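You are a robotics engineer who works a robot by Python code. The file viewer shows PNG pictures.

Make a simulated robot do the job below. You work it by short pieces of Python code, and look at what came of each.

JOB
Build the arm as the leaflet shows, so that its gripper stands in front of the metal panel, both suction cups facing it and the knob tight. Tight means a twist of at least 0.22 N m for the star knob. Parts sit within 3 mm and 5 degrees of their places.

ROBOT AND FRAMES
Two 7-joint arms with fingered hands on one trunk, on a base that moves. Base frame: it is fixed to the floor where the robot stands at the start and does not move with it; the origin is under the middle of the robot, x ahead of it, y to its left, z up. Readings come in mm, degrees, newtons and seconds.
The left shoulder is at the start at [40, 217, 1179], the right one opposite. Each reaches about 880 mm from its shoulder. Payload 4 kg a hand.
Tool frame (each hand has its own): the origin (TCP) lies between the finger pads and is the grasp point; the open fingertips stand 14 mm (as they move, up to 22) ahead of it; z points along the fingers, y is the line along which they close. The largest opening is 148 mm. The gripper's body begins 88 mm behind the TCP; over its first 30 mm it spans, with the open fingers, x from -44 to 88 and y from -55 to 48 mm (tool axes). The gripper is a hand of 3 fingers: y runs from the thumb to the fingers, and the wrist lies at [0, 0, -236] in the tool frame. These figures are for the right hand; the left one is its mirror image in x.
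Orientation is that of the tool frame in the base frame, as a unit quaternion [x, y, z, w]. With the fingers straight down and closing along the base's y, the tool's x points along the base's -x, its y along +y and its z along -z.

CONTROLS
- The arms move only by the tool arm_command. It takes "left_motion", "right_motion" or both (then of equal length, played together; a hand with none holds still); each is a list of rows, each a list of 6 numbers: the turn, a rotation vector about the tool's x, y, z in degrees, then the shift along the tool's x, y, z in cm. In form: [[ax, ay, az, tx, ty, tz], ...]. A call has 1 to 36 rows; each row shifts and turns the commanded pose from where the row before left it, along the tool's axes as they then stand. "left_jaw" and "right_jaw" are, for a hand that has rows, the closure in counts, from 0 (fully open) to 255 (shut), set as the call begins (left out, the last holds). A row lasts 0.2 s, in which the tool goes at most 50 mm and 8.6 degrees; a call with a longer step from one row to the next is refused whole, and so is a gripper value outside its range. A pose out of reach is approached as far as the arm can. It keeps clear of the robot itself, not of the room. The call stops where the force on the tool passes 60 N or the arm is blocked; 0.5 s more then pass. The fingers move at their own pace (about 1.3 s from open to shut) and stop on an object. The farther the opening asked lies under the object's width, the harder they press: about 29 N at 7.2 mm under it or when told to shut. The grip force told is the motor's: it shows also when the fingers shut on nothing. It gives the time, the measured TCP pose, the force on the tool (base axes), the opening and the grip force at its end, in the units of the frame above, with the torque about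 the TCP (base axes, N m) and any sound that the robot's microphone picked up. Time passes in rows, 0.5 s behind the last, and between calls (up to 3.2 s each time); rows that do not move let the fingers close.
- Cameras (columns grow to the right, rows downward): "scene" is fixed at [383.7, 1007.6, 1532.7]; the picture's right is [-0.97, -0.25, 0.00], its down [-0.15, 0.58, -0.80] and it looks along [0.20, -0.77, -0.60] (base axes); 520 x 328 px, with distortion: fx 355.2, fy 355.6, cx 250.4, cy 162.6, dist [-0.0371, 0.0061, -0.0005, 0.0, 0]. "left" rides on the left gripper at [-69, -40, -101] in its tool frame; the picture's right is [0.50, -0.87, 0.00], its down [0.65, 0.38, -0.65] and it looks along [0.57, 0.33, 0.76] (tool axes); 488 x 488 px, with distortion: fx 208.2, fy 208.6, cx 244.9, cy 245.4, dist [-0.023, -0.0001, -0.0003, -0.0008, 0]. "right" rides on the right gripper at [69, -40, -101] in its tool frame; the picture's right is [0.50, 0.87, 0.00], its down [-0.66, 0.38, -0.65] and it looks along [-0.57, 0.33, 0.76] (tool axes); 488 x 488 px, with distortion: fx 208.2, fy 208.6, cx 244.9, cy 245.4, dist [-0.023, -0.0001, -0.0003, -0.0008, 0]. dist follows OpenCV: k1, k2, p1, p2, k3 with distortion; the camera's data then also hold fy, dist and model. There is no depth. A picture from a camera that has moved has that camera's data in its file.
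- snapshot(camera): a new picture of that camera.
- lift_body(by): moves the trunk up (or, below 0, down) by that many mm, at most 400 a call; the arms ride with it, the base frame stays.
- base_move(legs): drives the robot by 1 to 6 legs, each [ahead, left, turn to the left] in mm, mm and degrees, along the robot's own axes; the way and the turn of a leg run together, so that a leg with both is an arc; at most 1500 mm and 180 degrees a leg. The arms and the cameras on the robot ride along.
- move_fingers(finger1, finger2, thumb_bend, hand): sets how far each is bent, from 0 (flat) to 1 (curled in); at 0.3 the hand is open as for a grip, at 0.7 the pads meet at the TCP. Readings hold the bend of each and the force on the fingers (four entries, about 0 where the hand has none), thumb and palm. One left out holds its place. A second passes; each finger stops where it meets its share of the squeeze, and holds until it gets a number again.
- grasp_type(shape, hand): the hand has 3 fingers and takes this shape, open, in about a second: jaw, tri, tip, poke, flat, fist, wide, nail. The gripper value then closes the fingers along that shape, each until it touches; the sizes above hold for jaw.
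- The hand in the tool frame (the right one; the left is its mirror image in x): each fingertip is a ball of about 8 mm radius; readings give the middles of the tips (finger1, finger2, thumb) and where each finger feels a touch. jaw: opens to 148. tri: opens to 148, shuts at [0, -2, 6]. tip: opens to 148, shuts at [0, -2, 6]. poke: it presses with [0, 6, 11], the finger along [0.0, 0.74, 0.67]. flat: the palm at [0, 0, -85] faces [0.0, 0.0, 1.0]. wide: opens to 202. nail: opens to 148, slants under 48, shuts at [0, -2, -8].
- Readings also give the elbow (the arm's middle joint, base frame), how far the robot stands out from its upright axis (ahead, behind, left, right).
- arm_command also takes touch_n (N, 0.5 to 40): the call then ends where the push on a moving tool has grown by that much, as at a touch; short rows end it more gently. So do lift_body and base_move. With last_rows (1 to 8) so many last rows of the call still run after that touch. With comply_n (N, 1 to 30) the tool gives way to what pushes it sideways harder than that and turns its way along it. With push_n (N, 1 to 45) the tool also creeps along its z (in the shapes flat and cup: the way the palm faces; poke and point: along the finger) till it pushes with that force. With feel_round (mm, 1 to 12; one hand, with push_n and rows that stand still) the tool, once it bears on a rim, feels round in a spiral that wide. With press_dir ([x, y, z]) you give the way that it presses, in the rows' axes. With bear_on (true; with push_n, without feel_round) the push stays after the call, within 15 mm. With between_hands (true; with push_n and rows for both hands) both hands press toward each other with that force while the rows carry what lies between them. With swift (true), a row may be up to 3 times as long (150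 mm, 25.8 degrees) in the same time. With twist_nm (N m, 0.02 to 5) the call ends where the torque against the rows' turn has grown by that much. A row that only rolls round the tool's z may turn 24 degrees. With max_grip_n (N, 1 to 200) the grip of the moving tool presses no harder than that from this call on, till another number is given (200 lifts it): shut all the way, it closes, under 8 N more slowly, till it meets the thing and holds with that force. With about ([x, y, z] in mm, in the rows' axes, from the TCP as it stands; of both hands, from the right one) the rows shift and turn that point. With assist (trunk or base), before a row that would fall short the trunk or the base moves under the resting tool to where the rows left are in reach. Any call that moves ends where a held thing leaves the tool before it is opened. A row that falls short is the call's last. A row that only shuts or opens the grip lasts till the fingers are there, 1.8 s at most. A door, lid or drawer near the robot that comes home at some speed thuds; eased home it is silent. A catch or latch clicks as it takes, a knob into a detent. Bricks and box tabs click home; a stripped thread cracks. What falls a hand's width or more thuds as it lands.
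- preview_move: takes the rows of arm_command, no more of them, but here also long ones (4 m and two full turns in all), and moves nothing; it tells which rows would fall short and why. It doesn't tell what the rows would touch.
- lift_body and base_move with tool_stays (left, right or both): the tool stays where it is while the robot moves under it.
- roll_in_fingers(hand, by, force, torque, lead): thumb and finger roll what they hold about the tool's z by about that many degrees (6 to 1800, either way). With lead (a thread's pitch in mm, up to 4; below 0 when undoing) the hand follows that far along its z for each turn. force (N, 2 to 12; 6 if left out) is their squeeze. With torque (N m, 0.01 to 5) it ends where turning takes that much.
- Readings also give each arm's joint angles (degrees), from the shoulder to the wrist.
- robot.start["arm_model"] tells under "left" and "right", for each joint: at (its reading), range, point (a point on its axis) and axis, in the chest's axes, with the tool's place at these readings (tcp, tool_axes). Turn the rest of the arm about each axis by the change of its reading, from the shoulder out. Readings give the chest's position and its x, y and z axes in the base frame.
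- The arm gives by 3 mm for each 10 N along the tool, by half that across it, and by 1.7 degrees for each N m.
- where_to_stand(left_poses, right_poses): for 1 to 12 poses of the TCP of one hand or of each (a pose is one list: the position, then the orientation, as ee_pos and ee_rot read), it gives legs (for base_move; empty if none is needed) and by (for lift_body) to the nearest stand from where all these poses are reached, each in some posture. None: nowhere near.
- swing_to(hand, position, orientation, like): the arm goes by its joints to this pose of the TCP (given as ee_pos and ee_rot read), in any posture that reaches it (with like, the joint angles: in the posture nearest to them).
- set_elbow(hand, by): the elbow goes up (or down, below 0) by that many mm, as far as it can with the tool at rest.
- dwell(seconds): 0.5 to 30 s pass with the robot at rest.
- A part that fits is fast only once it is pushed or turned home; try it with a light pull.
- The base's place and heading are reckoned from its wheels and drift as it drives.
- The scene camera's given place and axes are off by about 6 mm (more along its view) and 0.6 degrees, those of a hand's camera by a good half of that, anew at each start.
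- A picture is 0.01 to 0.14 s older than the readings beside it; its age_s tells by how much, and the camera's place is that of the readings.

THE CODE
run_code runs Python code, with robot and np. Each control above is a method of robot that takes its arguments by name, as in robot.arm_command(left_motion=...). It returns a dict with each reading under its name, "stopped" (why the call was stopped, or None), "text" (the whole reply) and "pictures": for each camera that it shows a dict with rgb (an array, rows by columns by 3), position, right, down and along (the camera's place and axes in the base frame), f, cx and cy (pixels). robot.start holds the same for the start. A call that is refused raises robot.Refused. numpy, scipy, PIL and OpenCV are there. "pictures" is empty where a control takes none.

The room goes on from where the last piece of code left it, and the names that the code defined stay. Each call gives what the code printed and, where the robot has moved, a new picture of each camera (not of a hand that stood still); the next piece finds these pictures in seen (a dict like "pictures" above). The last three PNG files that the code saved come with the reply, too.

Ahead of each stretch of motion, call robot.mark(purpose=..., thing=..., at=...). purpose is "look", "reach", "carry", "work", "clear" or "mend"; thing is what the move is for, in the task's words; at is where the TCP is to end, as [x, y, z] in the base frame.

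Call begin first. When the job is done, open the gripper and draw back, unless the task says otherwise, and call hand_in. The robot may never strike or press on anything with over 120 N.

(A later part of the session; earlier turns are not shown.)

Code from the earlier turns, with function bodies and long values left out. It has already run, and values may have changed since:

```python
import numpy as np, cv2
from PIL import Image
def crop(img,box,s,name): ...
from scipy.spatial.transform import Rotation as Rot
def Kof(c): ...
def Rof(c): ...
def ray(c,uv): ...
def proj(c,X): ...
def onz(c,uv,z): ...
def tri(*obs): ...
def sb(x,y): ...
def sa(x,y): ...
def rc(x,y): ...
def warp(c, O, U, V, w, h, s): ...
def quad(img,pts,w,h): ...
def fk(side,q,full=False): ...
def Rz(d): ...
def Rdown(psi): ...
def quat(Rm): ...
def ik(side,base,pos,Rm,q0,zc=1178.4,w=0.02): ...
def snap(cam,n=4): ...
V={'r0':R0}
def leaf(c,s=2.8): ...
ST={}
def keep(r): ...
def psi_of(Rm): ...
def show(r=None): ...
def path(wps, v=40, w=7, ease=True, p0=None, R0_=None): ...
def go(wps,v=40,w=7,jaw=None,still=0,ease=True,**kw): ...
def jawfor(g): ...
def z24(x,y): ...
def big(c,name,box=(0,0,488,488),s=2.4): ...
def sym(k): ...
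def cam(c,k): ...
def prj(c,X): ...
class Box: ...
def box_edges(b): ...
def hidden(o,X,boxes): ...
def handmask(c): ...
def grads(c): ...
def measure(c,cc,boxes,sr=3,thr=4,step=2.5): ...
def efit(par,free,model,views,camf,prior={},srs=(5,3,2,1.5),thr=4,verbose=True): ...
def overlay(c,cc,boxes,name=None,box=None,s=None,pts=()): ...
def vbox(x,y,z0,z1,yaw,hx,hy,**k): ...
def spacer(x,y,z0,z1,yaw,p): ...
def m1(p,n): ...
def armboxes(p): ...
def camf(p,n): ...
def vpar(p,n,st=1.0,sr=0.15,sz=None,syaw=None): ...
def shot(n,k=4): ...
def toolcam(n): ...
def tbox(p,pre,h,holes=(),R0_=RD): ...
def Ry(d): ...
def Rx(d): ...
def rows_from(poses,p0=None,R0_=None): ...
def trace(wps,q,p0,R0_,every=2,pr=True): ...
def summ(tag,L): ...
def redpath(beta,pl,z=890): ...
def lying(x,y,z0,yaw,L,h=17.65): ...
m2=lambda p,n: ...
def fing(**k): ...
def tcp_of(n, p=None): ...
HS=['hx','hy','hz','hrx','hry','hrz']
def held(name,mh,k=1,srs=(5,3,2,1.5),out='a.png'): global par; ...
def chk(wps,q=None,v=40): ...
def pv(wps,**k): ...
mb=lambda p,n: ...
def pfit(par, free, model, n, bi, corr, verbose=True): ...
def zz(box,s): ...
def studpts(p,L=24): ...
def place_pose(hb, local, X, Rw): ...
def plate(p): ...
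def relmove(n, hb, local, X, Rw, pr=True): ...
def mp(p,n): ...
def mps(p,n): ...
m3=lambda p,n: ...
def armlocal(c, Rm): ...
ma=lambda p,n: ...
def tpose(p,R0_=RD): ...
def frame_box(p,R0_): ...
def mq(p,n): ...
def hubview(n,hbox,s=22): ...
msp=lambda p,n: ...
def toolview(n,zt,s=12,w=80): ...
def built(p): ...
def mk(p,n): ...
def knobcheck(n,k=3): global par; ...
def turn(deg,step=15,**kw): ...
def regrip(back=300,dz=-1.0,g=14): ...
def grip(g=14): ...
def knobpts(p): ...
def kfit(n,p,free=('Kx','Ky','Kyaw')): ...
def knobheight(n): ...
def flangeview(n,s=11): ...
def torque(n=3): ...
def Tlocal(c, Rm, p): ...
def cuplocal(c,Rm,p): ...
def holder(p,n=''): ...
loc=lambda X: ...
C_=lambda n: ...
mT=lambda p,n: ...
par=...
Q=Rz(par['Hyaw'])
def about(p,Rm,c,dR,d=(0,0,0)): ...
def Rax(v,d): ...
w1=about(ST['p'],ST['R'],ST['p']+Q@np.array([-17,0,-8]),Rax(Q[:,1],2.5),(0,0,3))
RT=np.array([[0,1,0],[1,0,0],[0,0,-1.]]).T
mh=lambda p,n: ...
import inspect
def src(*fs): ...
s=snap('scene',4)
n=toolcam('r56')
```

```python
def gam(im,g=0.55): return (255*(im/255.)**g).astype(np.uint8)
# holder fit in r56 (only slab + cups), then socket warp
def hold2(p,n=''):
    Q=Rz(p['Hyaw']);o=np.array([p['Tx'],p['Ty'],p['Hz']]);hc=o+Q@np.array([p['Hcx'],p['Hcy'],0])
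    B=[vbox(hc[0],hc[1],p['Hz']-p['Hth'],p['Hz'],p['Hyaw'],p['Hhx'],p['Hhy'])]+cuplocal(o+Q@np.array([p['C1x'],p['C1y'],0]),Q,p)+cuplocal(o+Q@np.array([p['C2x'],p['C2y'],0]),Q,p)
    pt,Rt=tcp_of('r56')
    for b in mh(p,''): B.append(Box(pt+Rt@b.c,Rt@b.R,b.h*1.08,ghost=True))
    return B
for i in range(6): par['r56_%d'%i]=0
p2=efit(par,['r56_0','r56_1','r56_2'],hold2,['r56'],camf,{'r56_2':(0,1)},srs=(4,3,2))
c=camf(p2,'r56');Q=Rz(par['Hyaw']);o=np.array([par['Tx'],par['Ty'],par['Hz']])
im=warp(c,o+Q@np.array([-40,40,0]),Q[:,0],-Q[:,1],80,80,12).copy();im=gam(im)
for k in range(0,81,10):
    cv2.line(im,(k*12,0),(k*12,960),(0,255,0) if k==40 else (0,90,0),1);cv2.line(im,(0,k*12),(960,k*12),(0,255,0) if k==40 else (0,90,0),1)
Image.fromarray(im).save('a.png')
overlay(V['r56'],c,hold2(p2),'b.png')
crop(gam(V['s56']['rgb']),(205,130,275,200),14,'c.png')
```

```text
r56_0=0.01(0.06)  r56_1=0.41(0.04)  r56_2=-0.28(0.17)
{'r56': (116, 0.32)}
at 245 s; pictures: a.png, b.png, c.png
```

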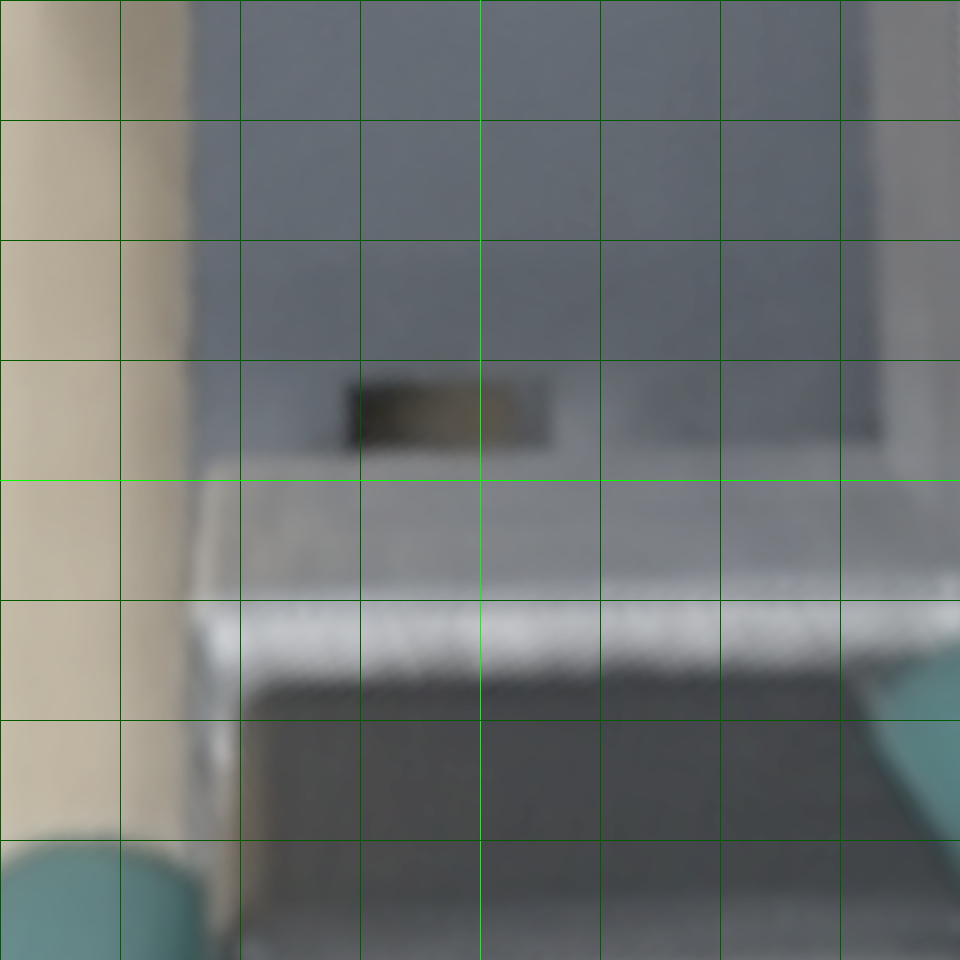

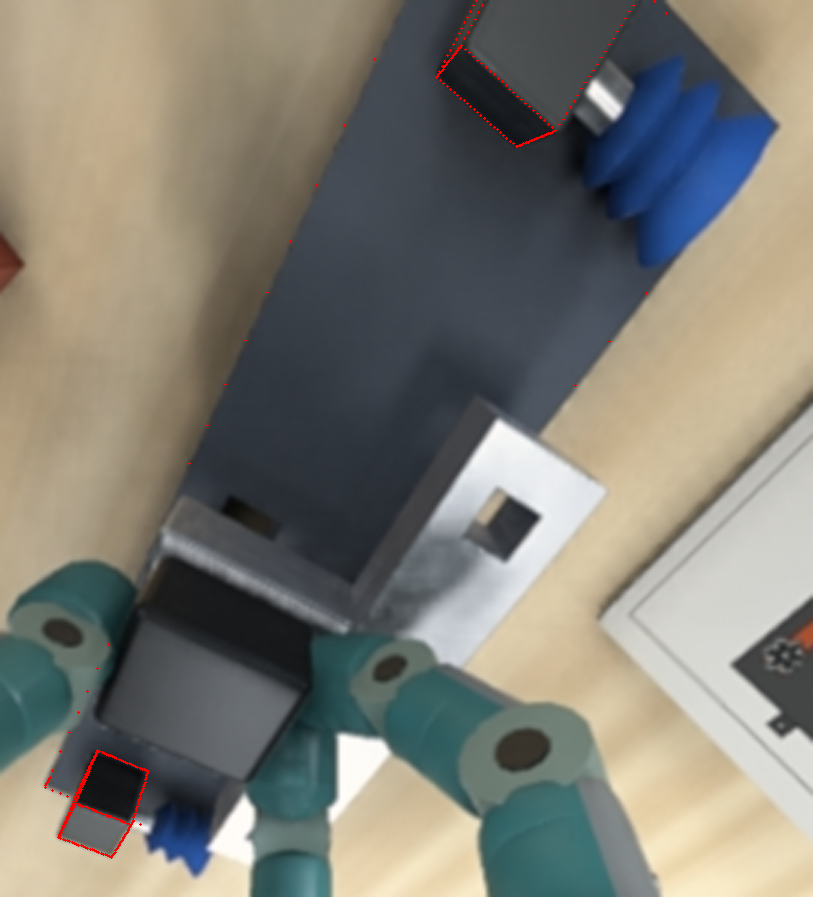

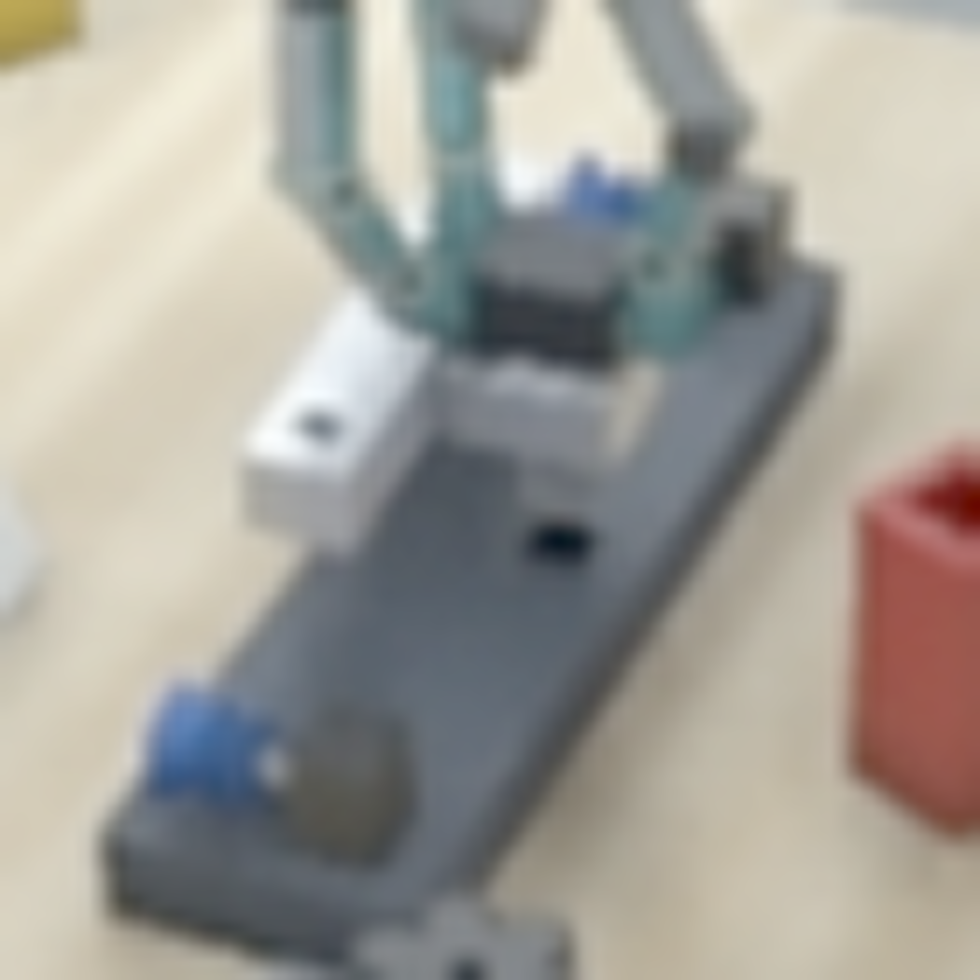

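```python
def mj(p,n):
    return mh(p,n) if n.endswith('t') else holder(p,n)
p3=dict(par);p3['Tkx']=-2.;p3['Tkl']=16
toolcam('r56')
for n in ['r52','r53','r54']:
    for i in range(6): p3.setdefault(n+'_%d'%i,0)
free=['Ts0','Tsh','Tsw','Tbx','Tbw','Tbl','Tbh','Thy','Thh','Tkx','Tkh','Tkl','Tkw']+HS+['r52_0','r52_1','r52_2','r54_0','r54_1','r54_2']
pr={k:(0,1.5) for k in free if k[0]=='r'}
p3=efit(p3,free,mj,['r52','r53','r54','r56t'],camf,pr,srs=(3,2,1.5))
for n,o in [('r53','a.png'),('r54','b.png'),('r56t','c.png')]:
    c=dict(V[n]);c['rgb']=gam(c['rgb'],.6)
    B=mj(p3,n)
    X=np.array([b.c for b in (B if n.endswith('t') else B[1:4])]);uv=prj(camf(p3,n),X)
    overlay(c,camf(p3,n),B,o)
```

```text
Ts0=-20.05(0.05)  Tsh=22.53(0.15)  Tsw=17.40(0.06)  Tbx=37.56(0.08)  Tbw=12.84(0.05)  Tbl=64.51(0.07)  Tbh=21.54(0.17)  Thy=49.49(0.08)  Thh=5.32(0.05)  Tkx=-0.77(0.06)  Tkh=45.76(0.13)  Tkl=16.40(0.06)  Tkw=13.74(0.06)  hx=-0.19(0.10)  hy=-15.71(0.12)  hz=40.62(0.20)  hrx=-1.94(0.19)  hry=-1.62(0.14)  hrz=-1.32(0.10)  r52_0=1.22(0.14)  r52_1=-4.83(0.45)  r52_2=-3.78(0.35)  r54_0=0.80(0.05)  r54_1=0.95(0.09)  r54_2=0.15(0.14)
{'r52': (220, 0.32), 'r53': (345, 0.3), 'r54': (312, 0.54), 'r56t': (188, 0.26)}
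at 245 s; pictures: a.png, b.png, c.png
```

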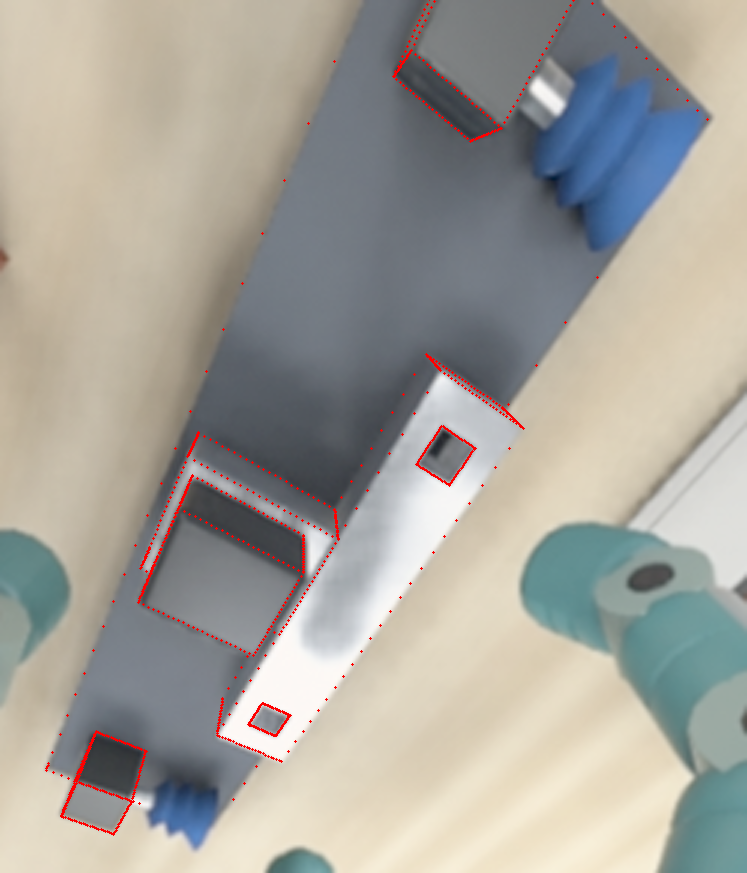

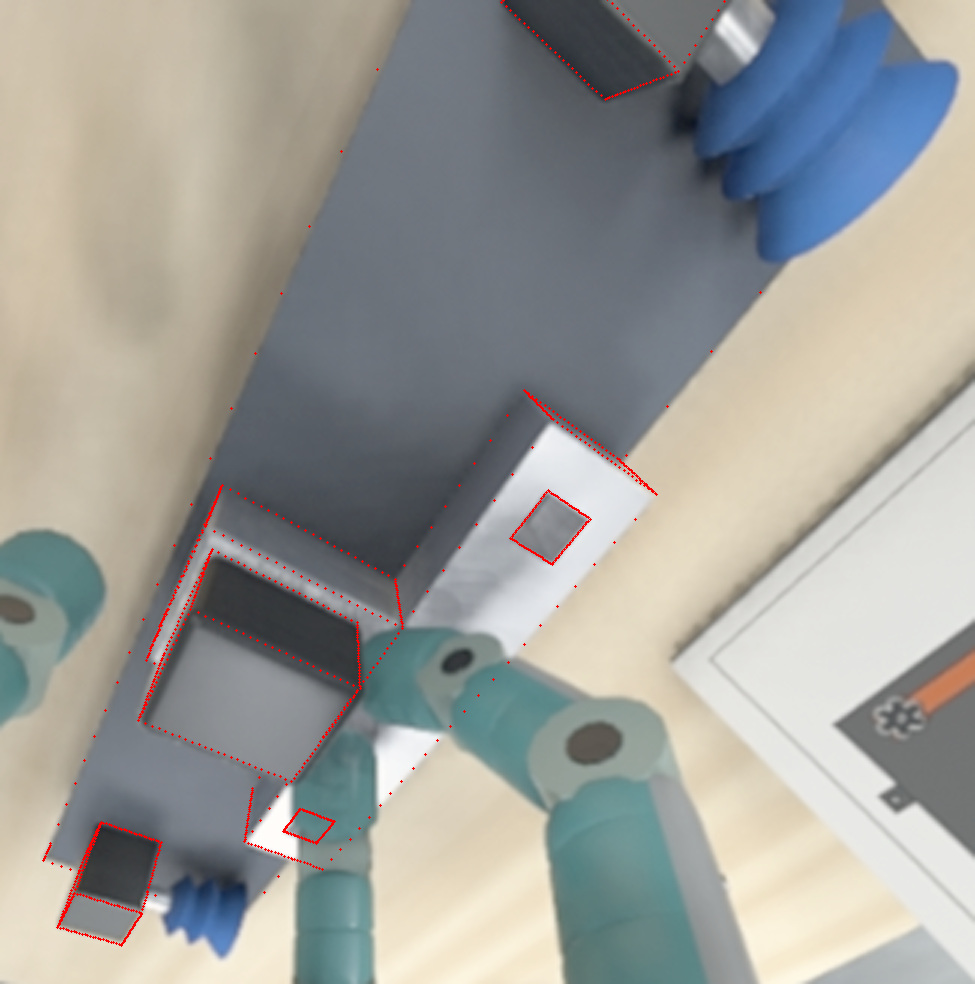

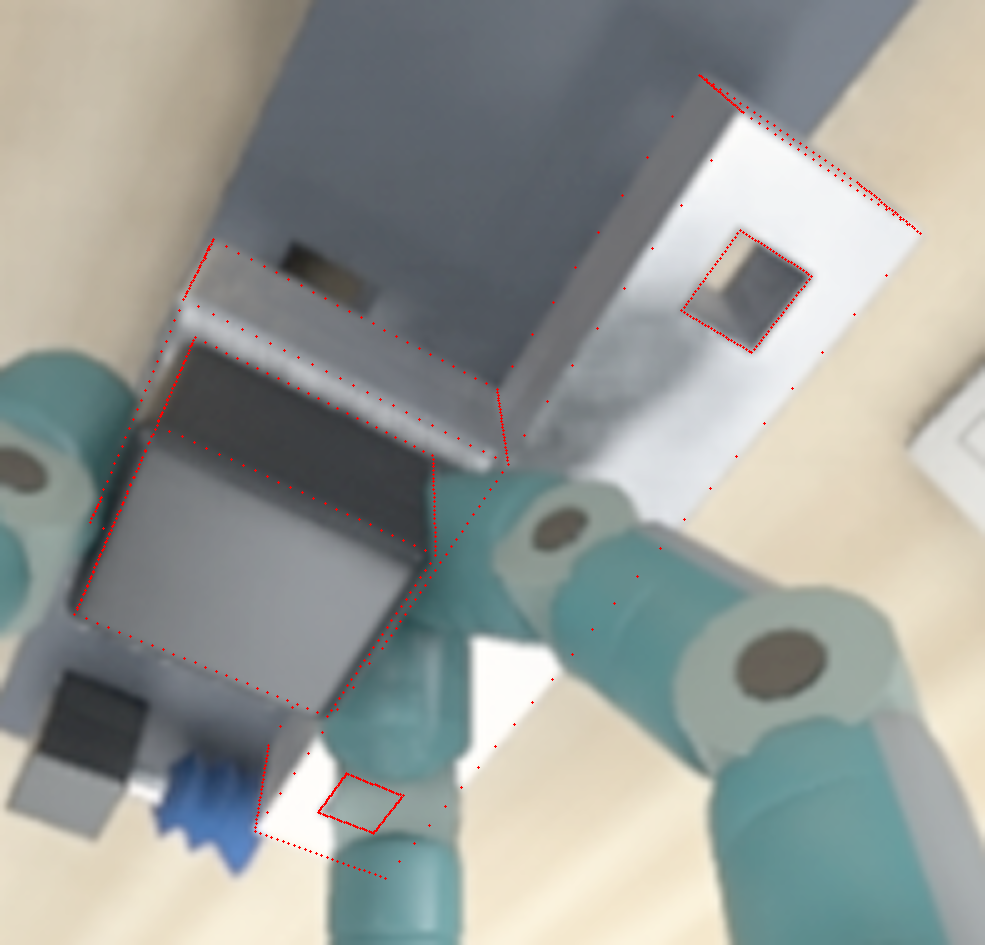

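```python
par=p3
hb=frame_box(par,RT);PEG=np.array([-2.5,0,0])
QP=Rz(-6.55);post=np.array([571,388.5,0]);PL=lambda x,y,z:post+QP@np.array([x,y,z])
def Tat(x,y,z): return place_pose(hb,PEG,PL(x,y,z),QP)
W=[Tat(92,-255,900),Tat(60,-150,965),Tat(22,-10,985),Tat(3,120,970),Tat(0,199,945)]
for w in W: print(w[0])
print(W[-1][1]);chk(W);pv(path(W,35))
```

```text
[652.59 121.12 940.05]
[ 632.78  229.09 1005.05]
[ 611.    372.51 1025.05]
[ 606.95  503.83 1010.05]
[612.98 582.65 985.05]
[[ 0.14  0.99 -0.03]
 [ 0.99 -0.14  0.03]
 [ 0.03 -0.03 -1.  ]]
 end [  97.    8. -103.   81. -107.   92. -103.    0.  621.  300. 1268.] min|j6| 88.0 maxj4 124.0 j5 -119.0 maxj2 80.0 err 0.0 step 7.0
every row is in reach
at 245 s; pictures: scene
```

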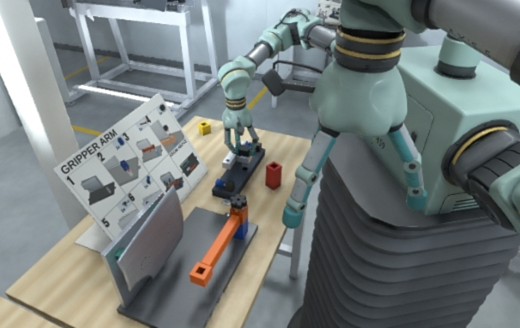

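```python
robot.mark(purpose='carry',thing='T-piece onto the arm',at=[float(x) for x in Tat(0,199,904.5)[0]])
go(W,v=32,w=5,still=1)
hb=held('r57',mh,4,srs=(3,2,1.5),out='a.png');hb=frame_box(par,RT)
big(V['r57'],'b.png')
```

```text
t 249.9 stop None p [613.9, 583.2, 985.5] psi -97.87 z [-1.98  1.92] F [-0.3, -0.4, -3.0] T [0.0, 0.01, 0.0] gap 31.7 gf 18.8 [9.2, 10.7, 0.1, 0.0, 18.5, 0.1] q [97.6, 9.0, -101.8, 82.3, -107.6, 93.6, -103.0] tips [[8.7, 3.9, 6.4], [-5.1, 4.3, 6.2], [0.1, -41.1, 10.0]]
["right joints allow a turn about the tool's z of: [300.0, -70.0]"]
hx=-0.35(0.09)  hy=-15.89(0.13)  hz=40.05(0.21)  hrx=-1.82(0.19)  hry=-2.12(0.24)  hrz=-1.72(0.10)
{'r57t': (183, 0.4)}
at 250 s; pictures: scene, right, a.png, b.png
```

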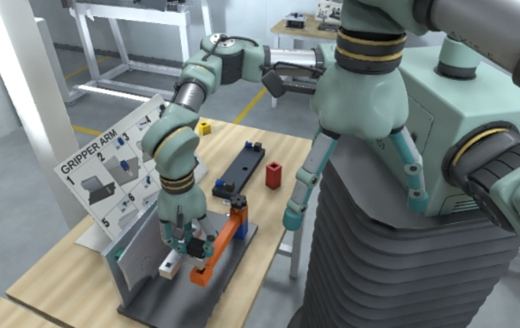

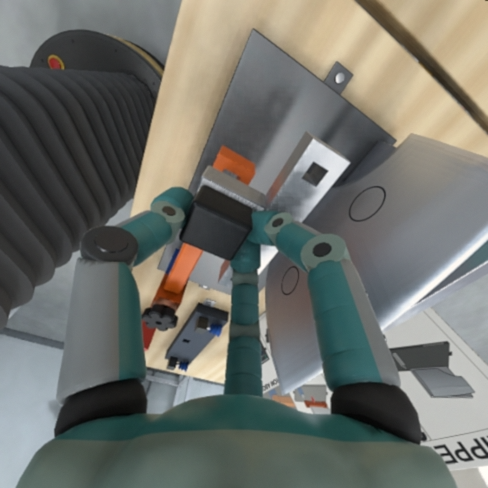

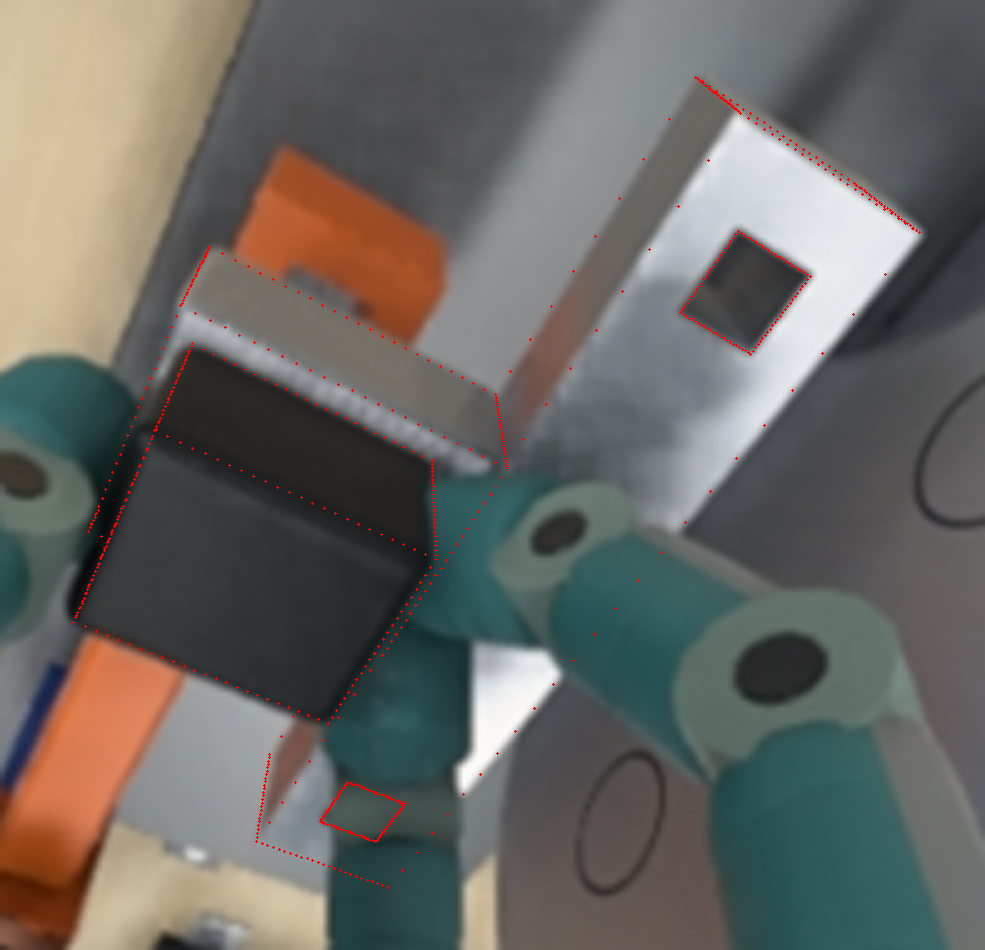

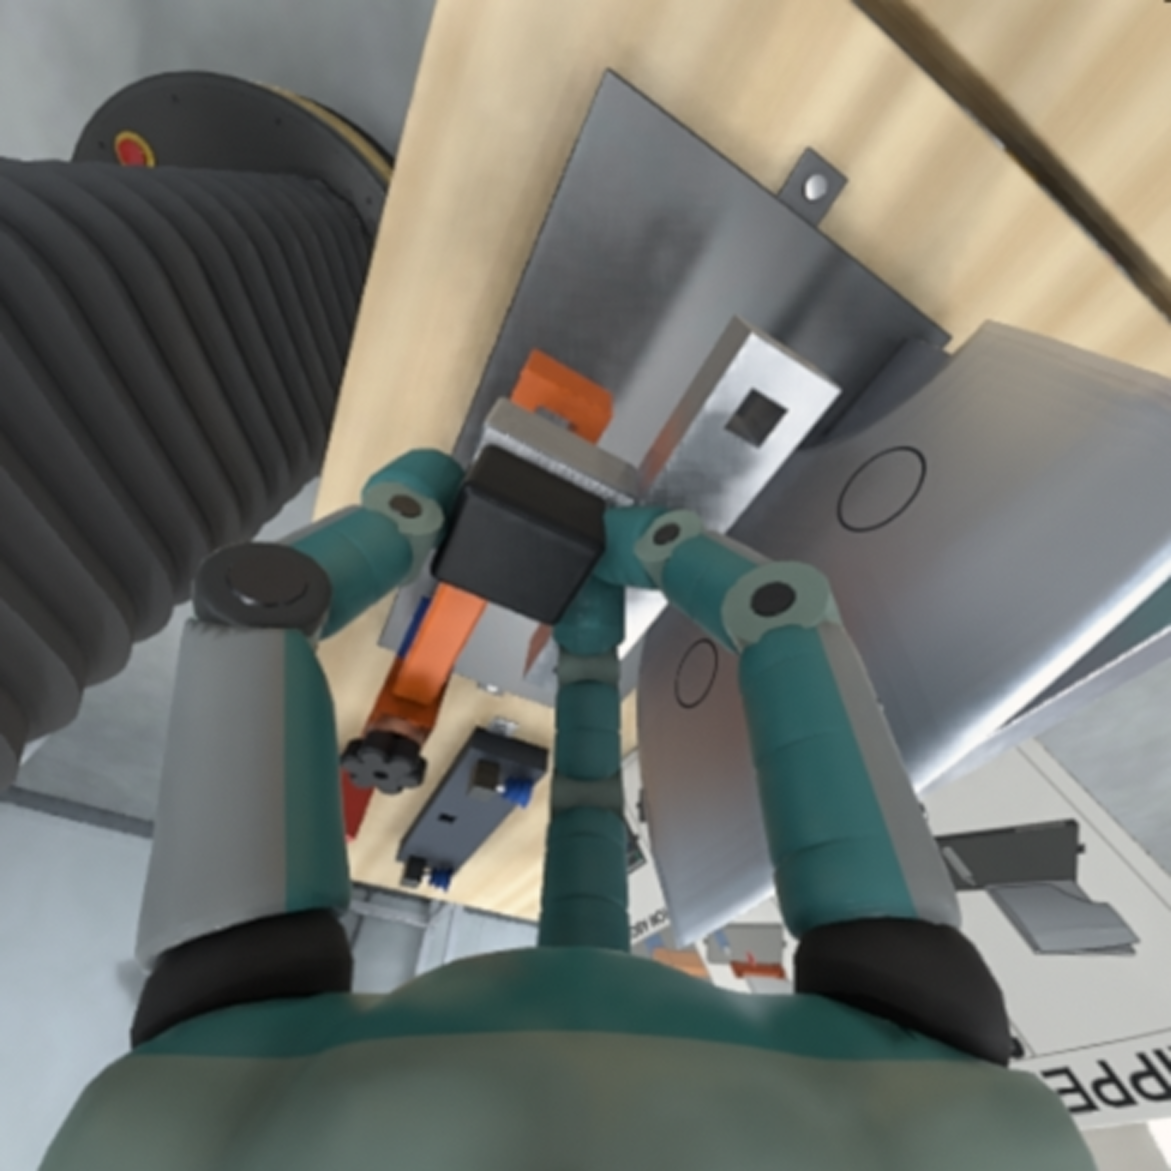

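```python
for k in HS: par[k]=p3[k] if False else dict(hx=-0.19,hy=-15.71,hz=40.62,hrx=-1.94,hry=-1.62,hrz=-1.32)[k]
hb=frame_box(par,RT)
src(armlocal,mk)
def ghosts(n,boxes,s=1.04):
    pt,Rt=tcp_of(n);return [Box(pt+Rt@b.c,Rt@b.R,np.array(b.h)+.7,ghost=True) for b in boxes]
GH={'r57':ghosts('r57',mh(par,''))}
ma=lambda p,n:built(p)+GH.get(n,[])
pa=dict(par);pa.update(Bpit=0,Brol=0,Bz=877,Bx=571,By=388.5)
overlay(V['r57'],camf(pa,'r57'),ma(pa,'r57'),'a.png')
pa=efit(pa,['Bx','By','Bz','Byaw','Bpit'],ma,['r57'],camf,{'Bz':(877.3,1),'Bpit':(0,.3),'Byaw':(263.4,.5)},srs=(4,3,2,1.5))
overlay(V['r57'],camf(pa,'r57'),ma(pa,'r57'),'b.png')
for b in built(pa): print(b.c,b.h)
```

```text
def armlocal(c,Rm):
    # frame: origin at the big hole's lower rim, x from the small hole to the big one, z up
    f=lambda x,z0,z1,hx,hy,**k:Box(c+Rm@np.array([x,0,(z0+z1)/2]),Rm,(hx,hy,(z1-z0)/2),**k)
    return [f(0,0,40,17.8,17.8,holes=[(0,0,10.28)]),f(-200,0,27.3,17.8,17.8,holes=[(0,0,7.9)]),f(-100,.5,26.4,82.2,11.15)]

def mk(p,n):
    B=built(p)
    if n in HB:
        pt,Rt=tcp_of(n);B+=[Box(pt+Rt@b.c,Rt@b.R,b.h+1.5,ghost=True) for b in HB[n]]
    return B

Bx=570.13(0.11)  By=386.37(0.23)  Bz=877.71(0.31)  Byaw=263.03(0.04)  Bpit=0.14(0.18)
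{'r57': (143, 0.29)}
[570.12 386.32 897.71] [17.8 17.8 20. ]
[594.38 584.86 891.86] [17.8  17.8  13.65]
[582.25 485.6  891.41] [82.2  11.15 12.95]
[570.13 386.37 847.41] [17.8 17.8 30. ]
at 250 s; pictures: a.png, b.png
```

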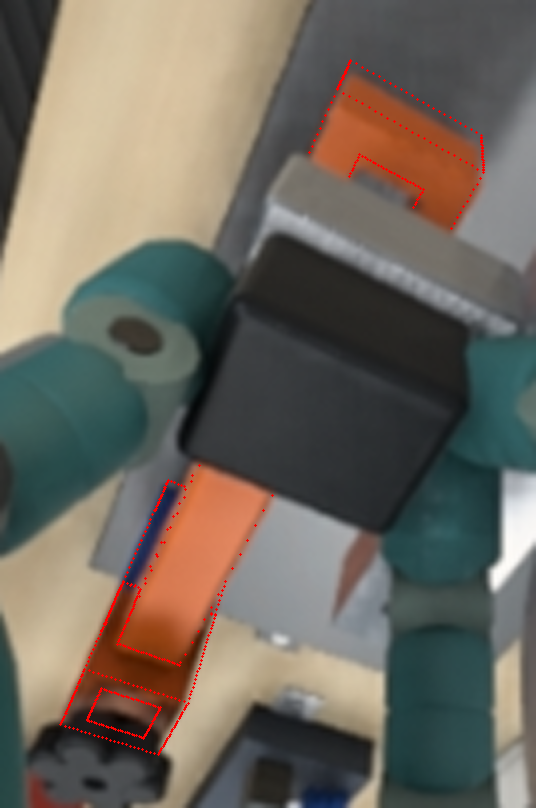

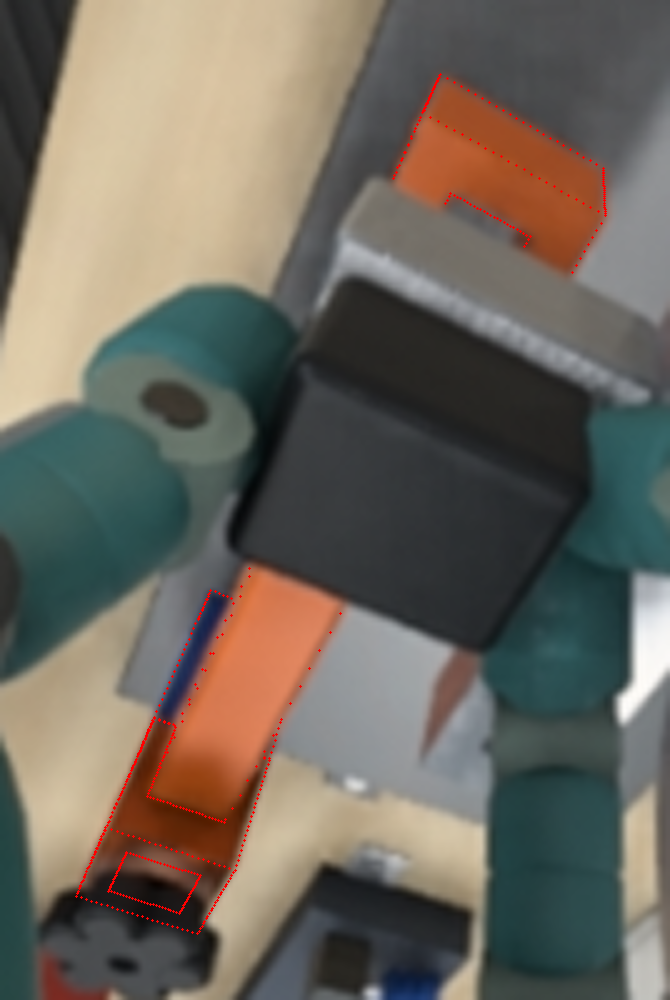

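```python
def hole_of(p):
    b=built(p)[1];return b.c+b.R@np.array([0,0,b.h[2]]),b.R@Rz(90)
X,Rw=hole_of(pa);Rw=Rz(pa['Byaw']-270);print(X)
tg=relmove('r57',hb,PEG,X+[0,0,25],Rw)
go([tg],v=5,w=2,touch_n=2.5,still=1)
shot('r58',4);GH['r58']=ghosts('r58',mh(par,''))
pa=efit(pa,['Bx','By','Bz','Byaw'],ma,['r58'],camf,{'Bz':(877.7,.7),'Byaw':(263.1,.3)},srs=(3,2,1.5))
X,_=hole_of(pa);relmove('r58',hb,PEG,X,Rz(pa['Byaw']-270))
overlay(V['r58'],camf(pa,'r58'),ma(pa,'r58'),'a.png')
V['s58']=snap('scene',4);crop(gam(V['s58']['rgb'],.7),(150,220,240,300),11,'b.png')
```

```text
[594.38 584.82 905.51]
now [592.16 587.29 947.75] want [594.38 584.82 930.51] turn [ 0.07 -0.3  -0.46]
t 251.6 stop None p [614.2, 581.5, 968.5] psi -98.44 z [-1.4   1.97] F [-0.8, -0.4, -1.8] T [0.01, -0.02, 0.0] gap 31.7 gf 18.9 [9.4, 10.6, 0.0, 0.0, 18.7, 0.1] q [95.9, 9.2, -102.6, 82.9, -109.0, 91.9, -101.3] tips [[8.7, 3.9, 6.4], [-5.1, 4.3, 6.2], [0.1, -41.1, 10.0]]
["right joints allow a turn about the tool's z of: [300.0, -70.0]"]
Bx=570.95(0.12)  By=386.66(0.13)  Bz=877.18(0.29)  Byaw=263.03(0.04)
{'r58': (129, 0.36)}
now [594.69 585.31 928.57] want [595.21 585.11 904.98] turn [0.04 0.19 0.03]
at 252 s; pictures: scene, right, a.png, b.png
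```

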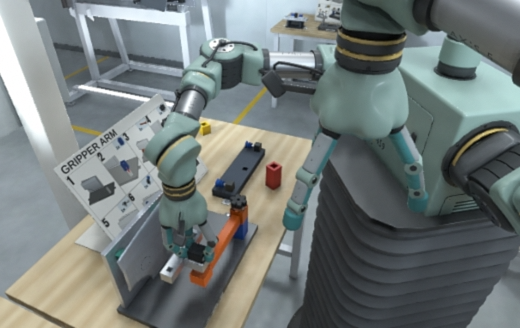

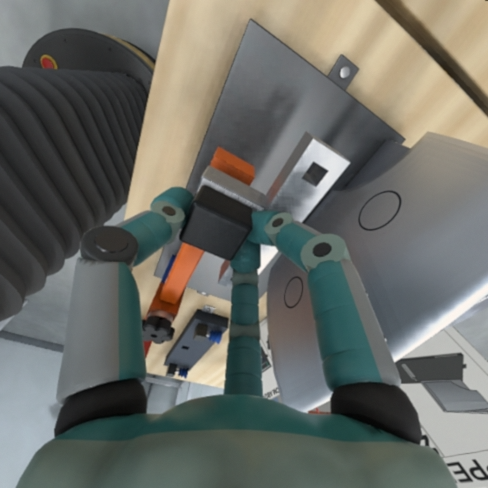

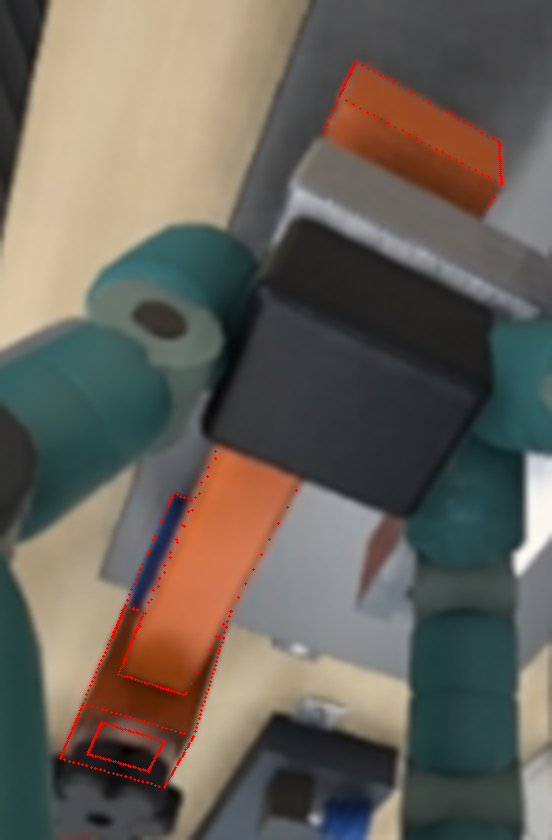

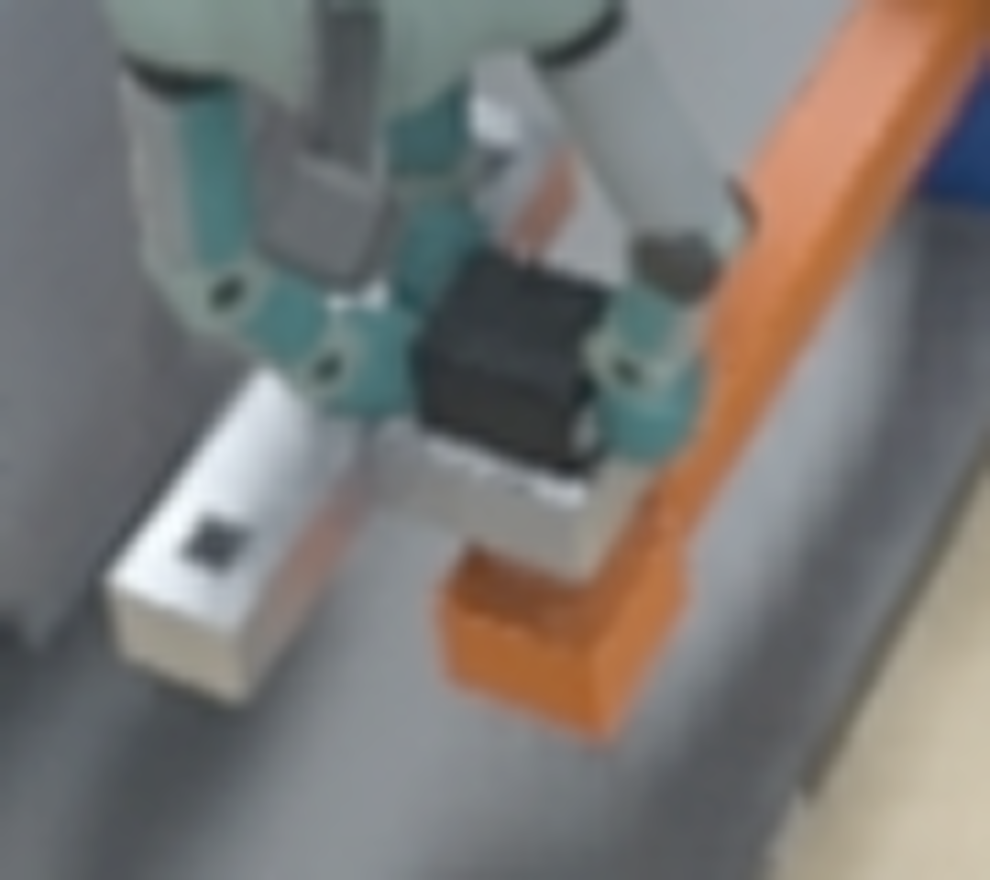

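```python
tg=relmove('r58',hb,PEG,X+[0,0,-1],Rz(pa['Byaw']-270))
go([tg],v=3,w=2,touch_n=5,still=1)
shot('r59',4);GH['r59']=ghosts('r59',mh(par,''))
pa=efit(pa,['Bx','By','Bz','Byaw'],ma,['r59'],camf,{'Bz':(877.4,.7),'Byaw':(263.1,.3)},srs=(3,2,1.5))
X,_=hole_of(pa);relmove('r59',hb,PEG,X,Rz(pa['Byaw']-270))
n=toolcam('r59');overlay(V[n],camf(par,n),mh(par,n),'a.png')
V['s59']=snap('scene',4);crop(gam(V['s59']['rgb'],.7),(150,220,240,300),11,'b.png')
```

```text
now [594.69 585.31 928.57] want [595.21 585.11 903.98] turn [0.04 0.19 0.03]
t 254.2 stop None p [616.0, 579.8, 943.7] psi -98.60 z [-1.47  2.06] F [1.0, 0.5, 1.0] T [0.03, 0.11, -0.06] gap 31.7 gf 19.6 [9.7, 11.3, 0.0, 0.1, 18.7, 0.1] q [93.5, 9.1, -103.5, 82.3, -110.1, 89.8, -100.5] tips [[8.7, 3.9, 6.4], [-5.1, 4.3, 6.2], [0.1, -41.1, 10.0]]
["right joints allow a turn about the tool's z of: [300.0, -70.0]"]
Bx=571.33(0.11)  By=385.82(0.17)  Bz=876.36(0.21)  Byaw=262.97(0.05)
{'r59': (145, 0.47)}
now [595.86 584.56 905.11] want [595.8  584.25 904.16] turn [ 0.01 -0.03  0.13]
at 254 s; pictures: scene, right, a.png, b.png
```

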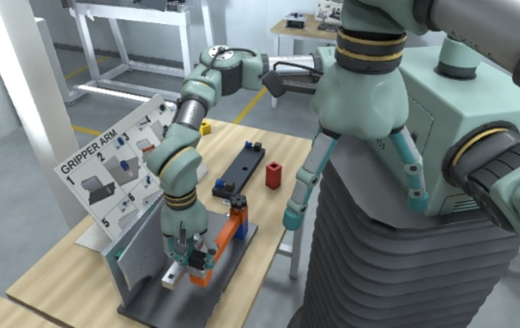

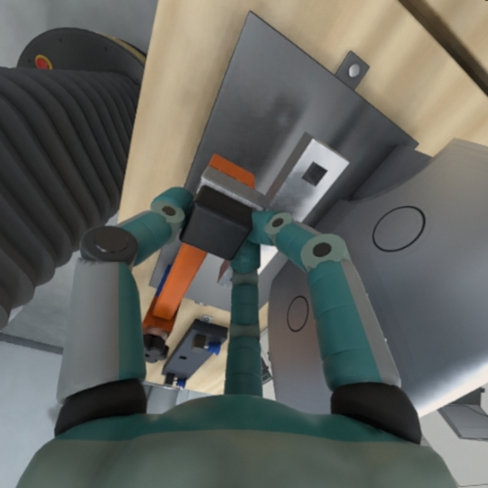

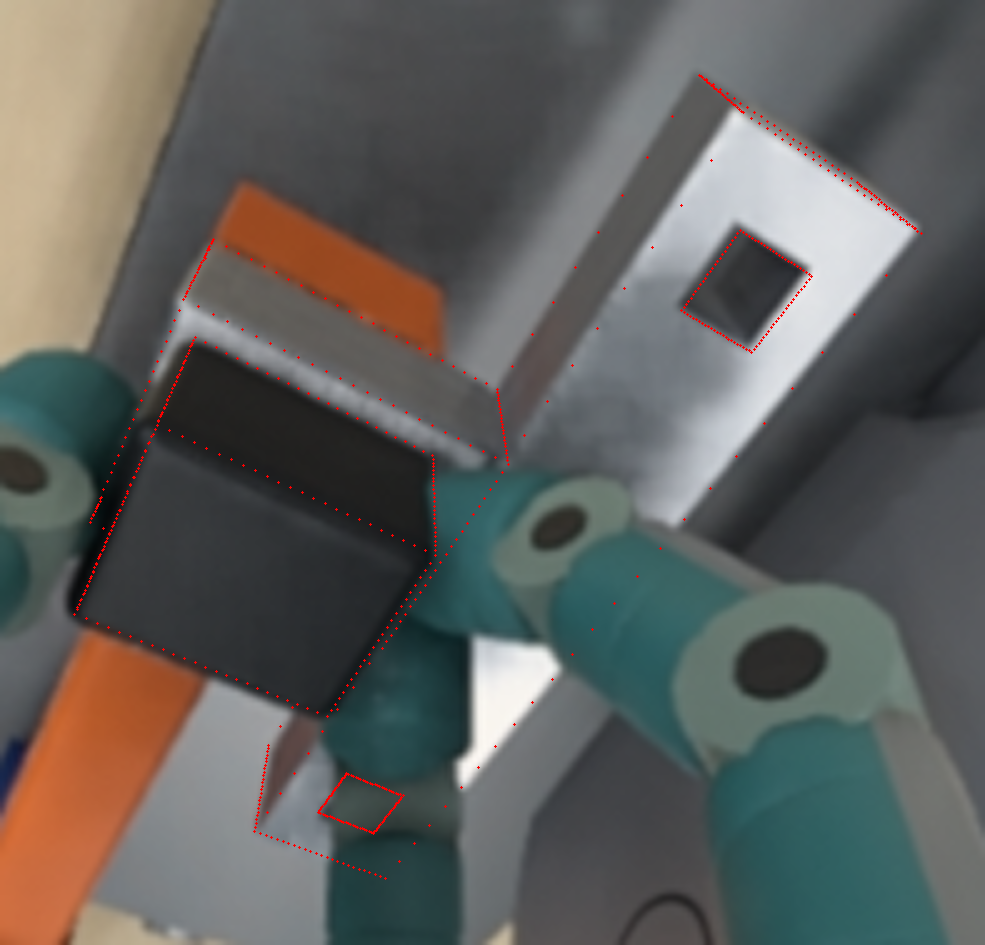

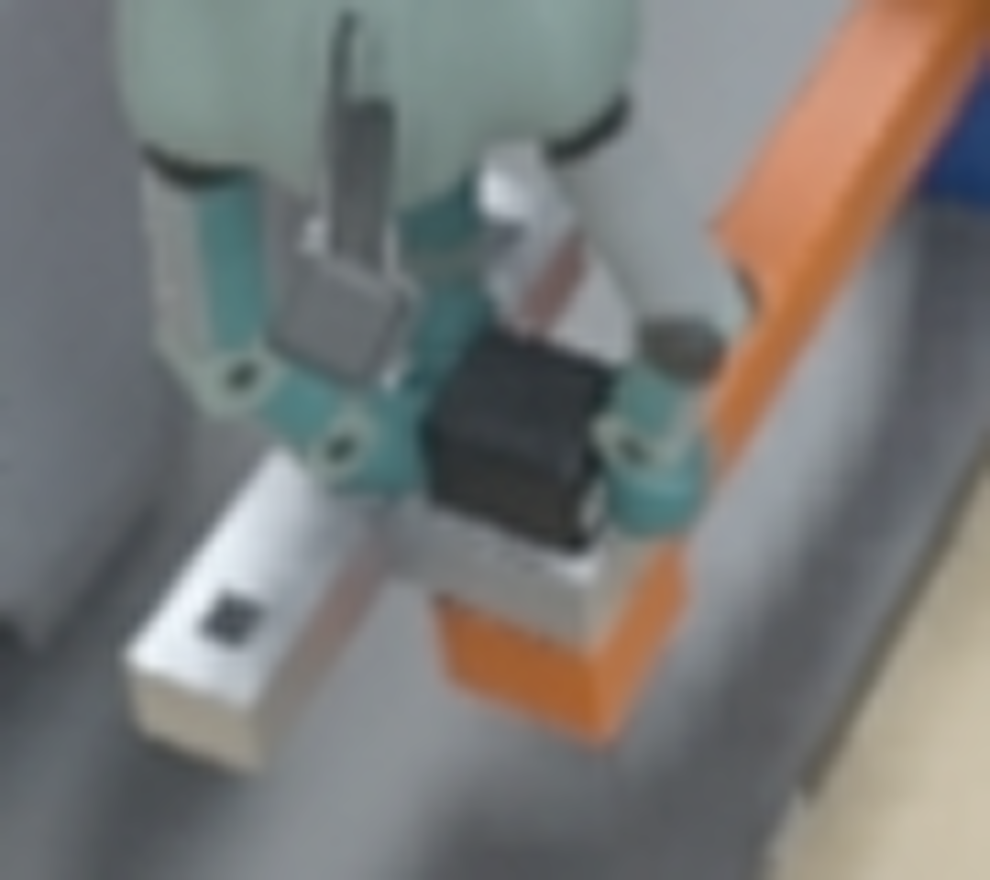

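```python
robot.mark(purpose='work',thing='press the T-piece home',at=[616.,580.,941.])
go([(ST['p']+[0,0,-6],ST['R'])],v=1.5,w=2,touch_n=9,still=1,ease=False)
shot('r60',4)
p4=efit(par,HS,mh,[toolcam('r60')],camf,{},srs=(3,2,1.5));h4=frame_box(p4,RT)
GH['r60']=ghosts('r60',mh(p4,''))
pa=efit(pa,['Bx','By','Bz','Byaw'],ma,['r60'],camf,{'Bz':(877.,.7),'Byaw':(263.1,.3)},srs=(3,2,1.5))
X,_=hole_of(pa);relmove('r60',h4,PEG,X,Rz(pa['Byaw']-270))
overlay(V['r60t'],camf(p4,'r60t'),mh(p4,'r60t'),'a.png')
V['s60']=snap('scene',4);crop(gam(V['s60']['rgb'],.7),(150,220,240,300),11,'b.png')
```

```text
t 255.8 stop stopped in row 5 (right hand): the force on the tool changed by as much as was asked; the commanded pose now lies on the row's line, as far along as the tool got p [615.8, 579.4, 943.2] psi -98.44 z [-2.45  1.97] F [0.2, -1.1, 1.2] T [0.0, 0.12, -0.01] gap 31.7 gf 19.3 [9.4, 11.4, 0.0, 0.0, 18.8, 0.0] q [93.3, 9.1, -103.3, 81.6, -109.4, 89.9, -101.4] tips [[8.7, 3.9, 6.4], [-5.1, 4.3, 6.2], [0.1, -41.1, 10.0]]
["right joints allow a turn about the tool's z of: [300.0, -70.0]", "stopped in row 5 (right hand): the force on the tool changed by as much as was asked; the commanded pose now lies on the row's line, as far along as the tool got"]
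hx=-0.59(0.08)  hy=-16.40(0.12)  hz=39.65(0.18)  hrx=-1.20(0.18)  hry=-2.37(0.16)  hrz=-1.96(0.10)
{'r60t': (186, 0.47)}
Bx=570.35(0.11)  By=385.77(0.12)  Bz=876.87(0.18)  Byaw=263.10(0.05)
{'r60': (142, 0.4)}
now [594.03 584.23 906.27] want [594.39 584.25 904.67] turn [ 0.48 -1.64 -0.53]
at 256 s; pictures: scene, a.png, b.png
```

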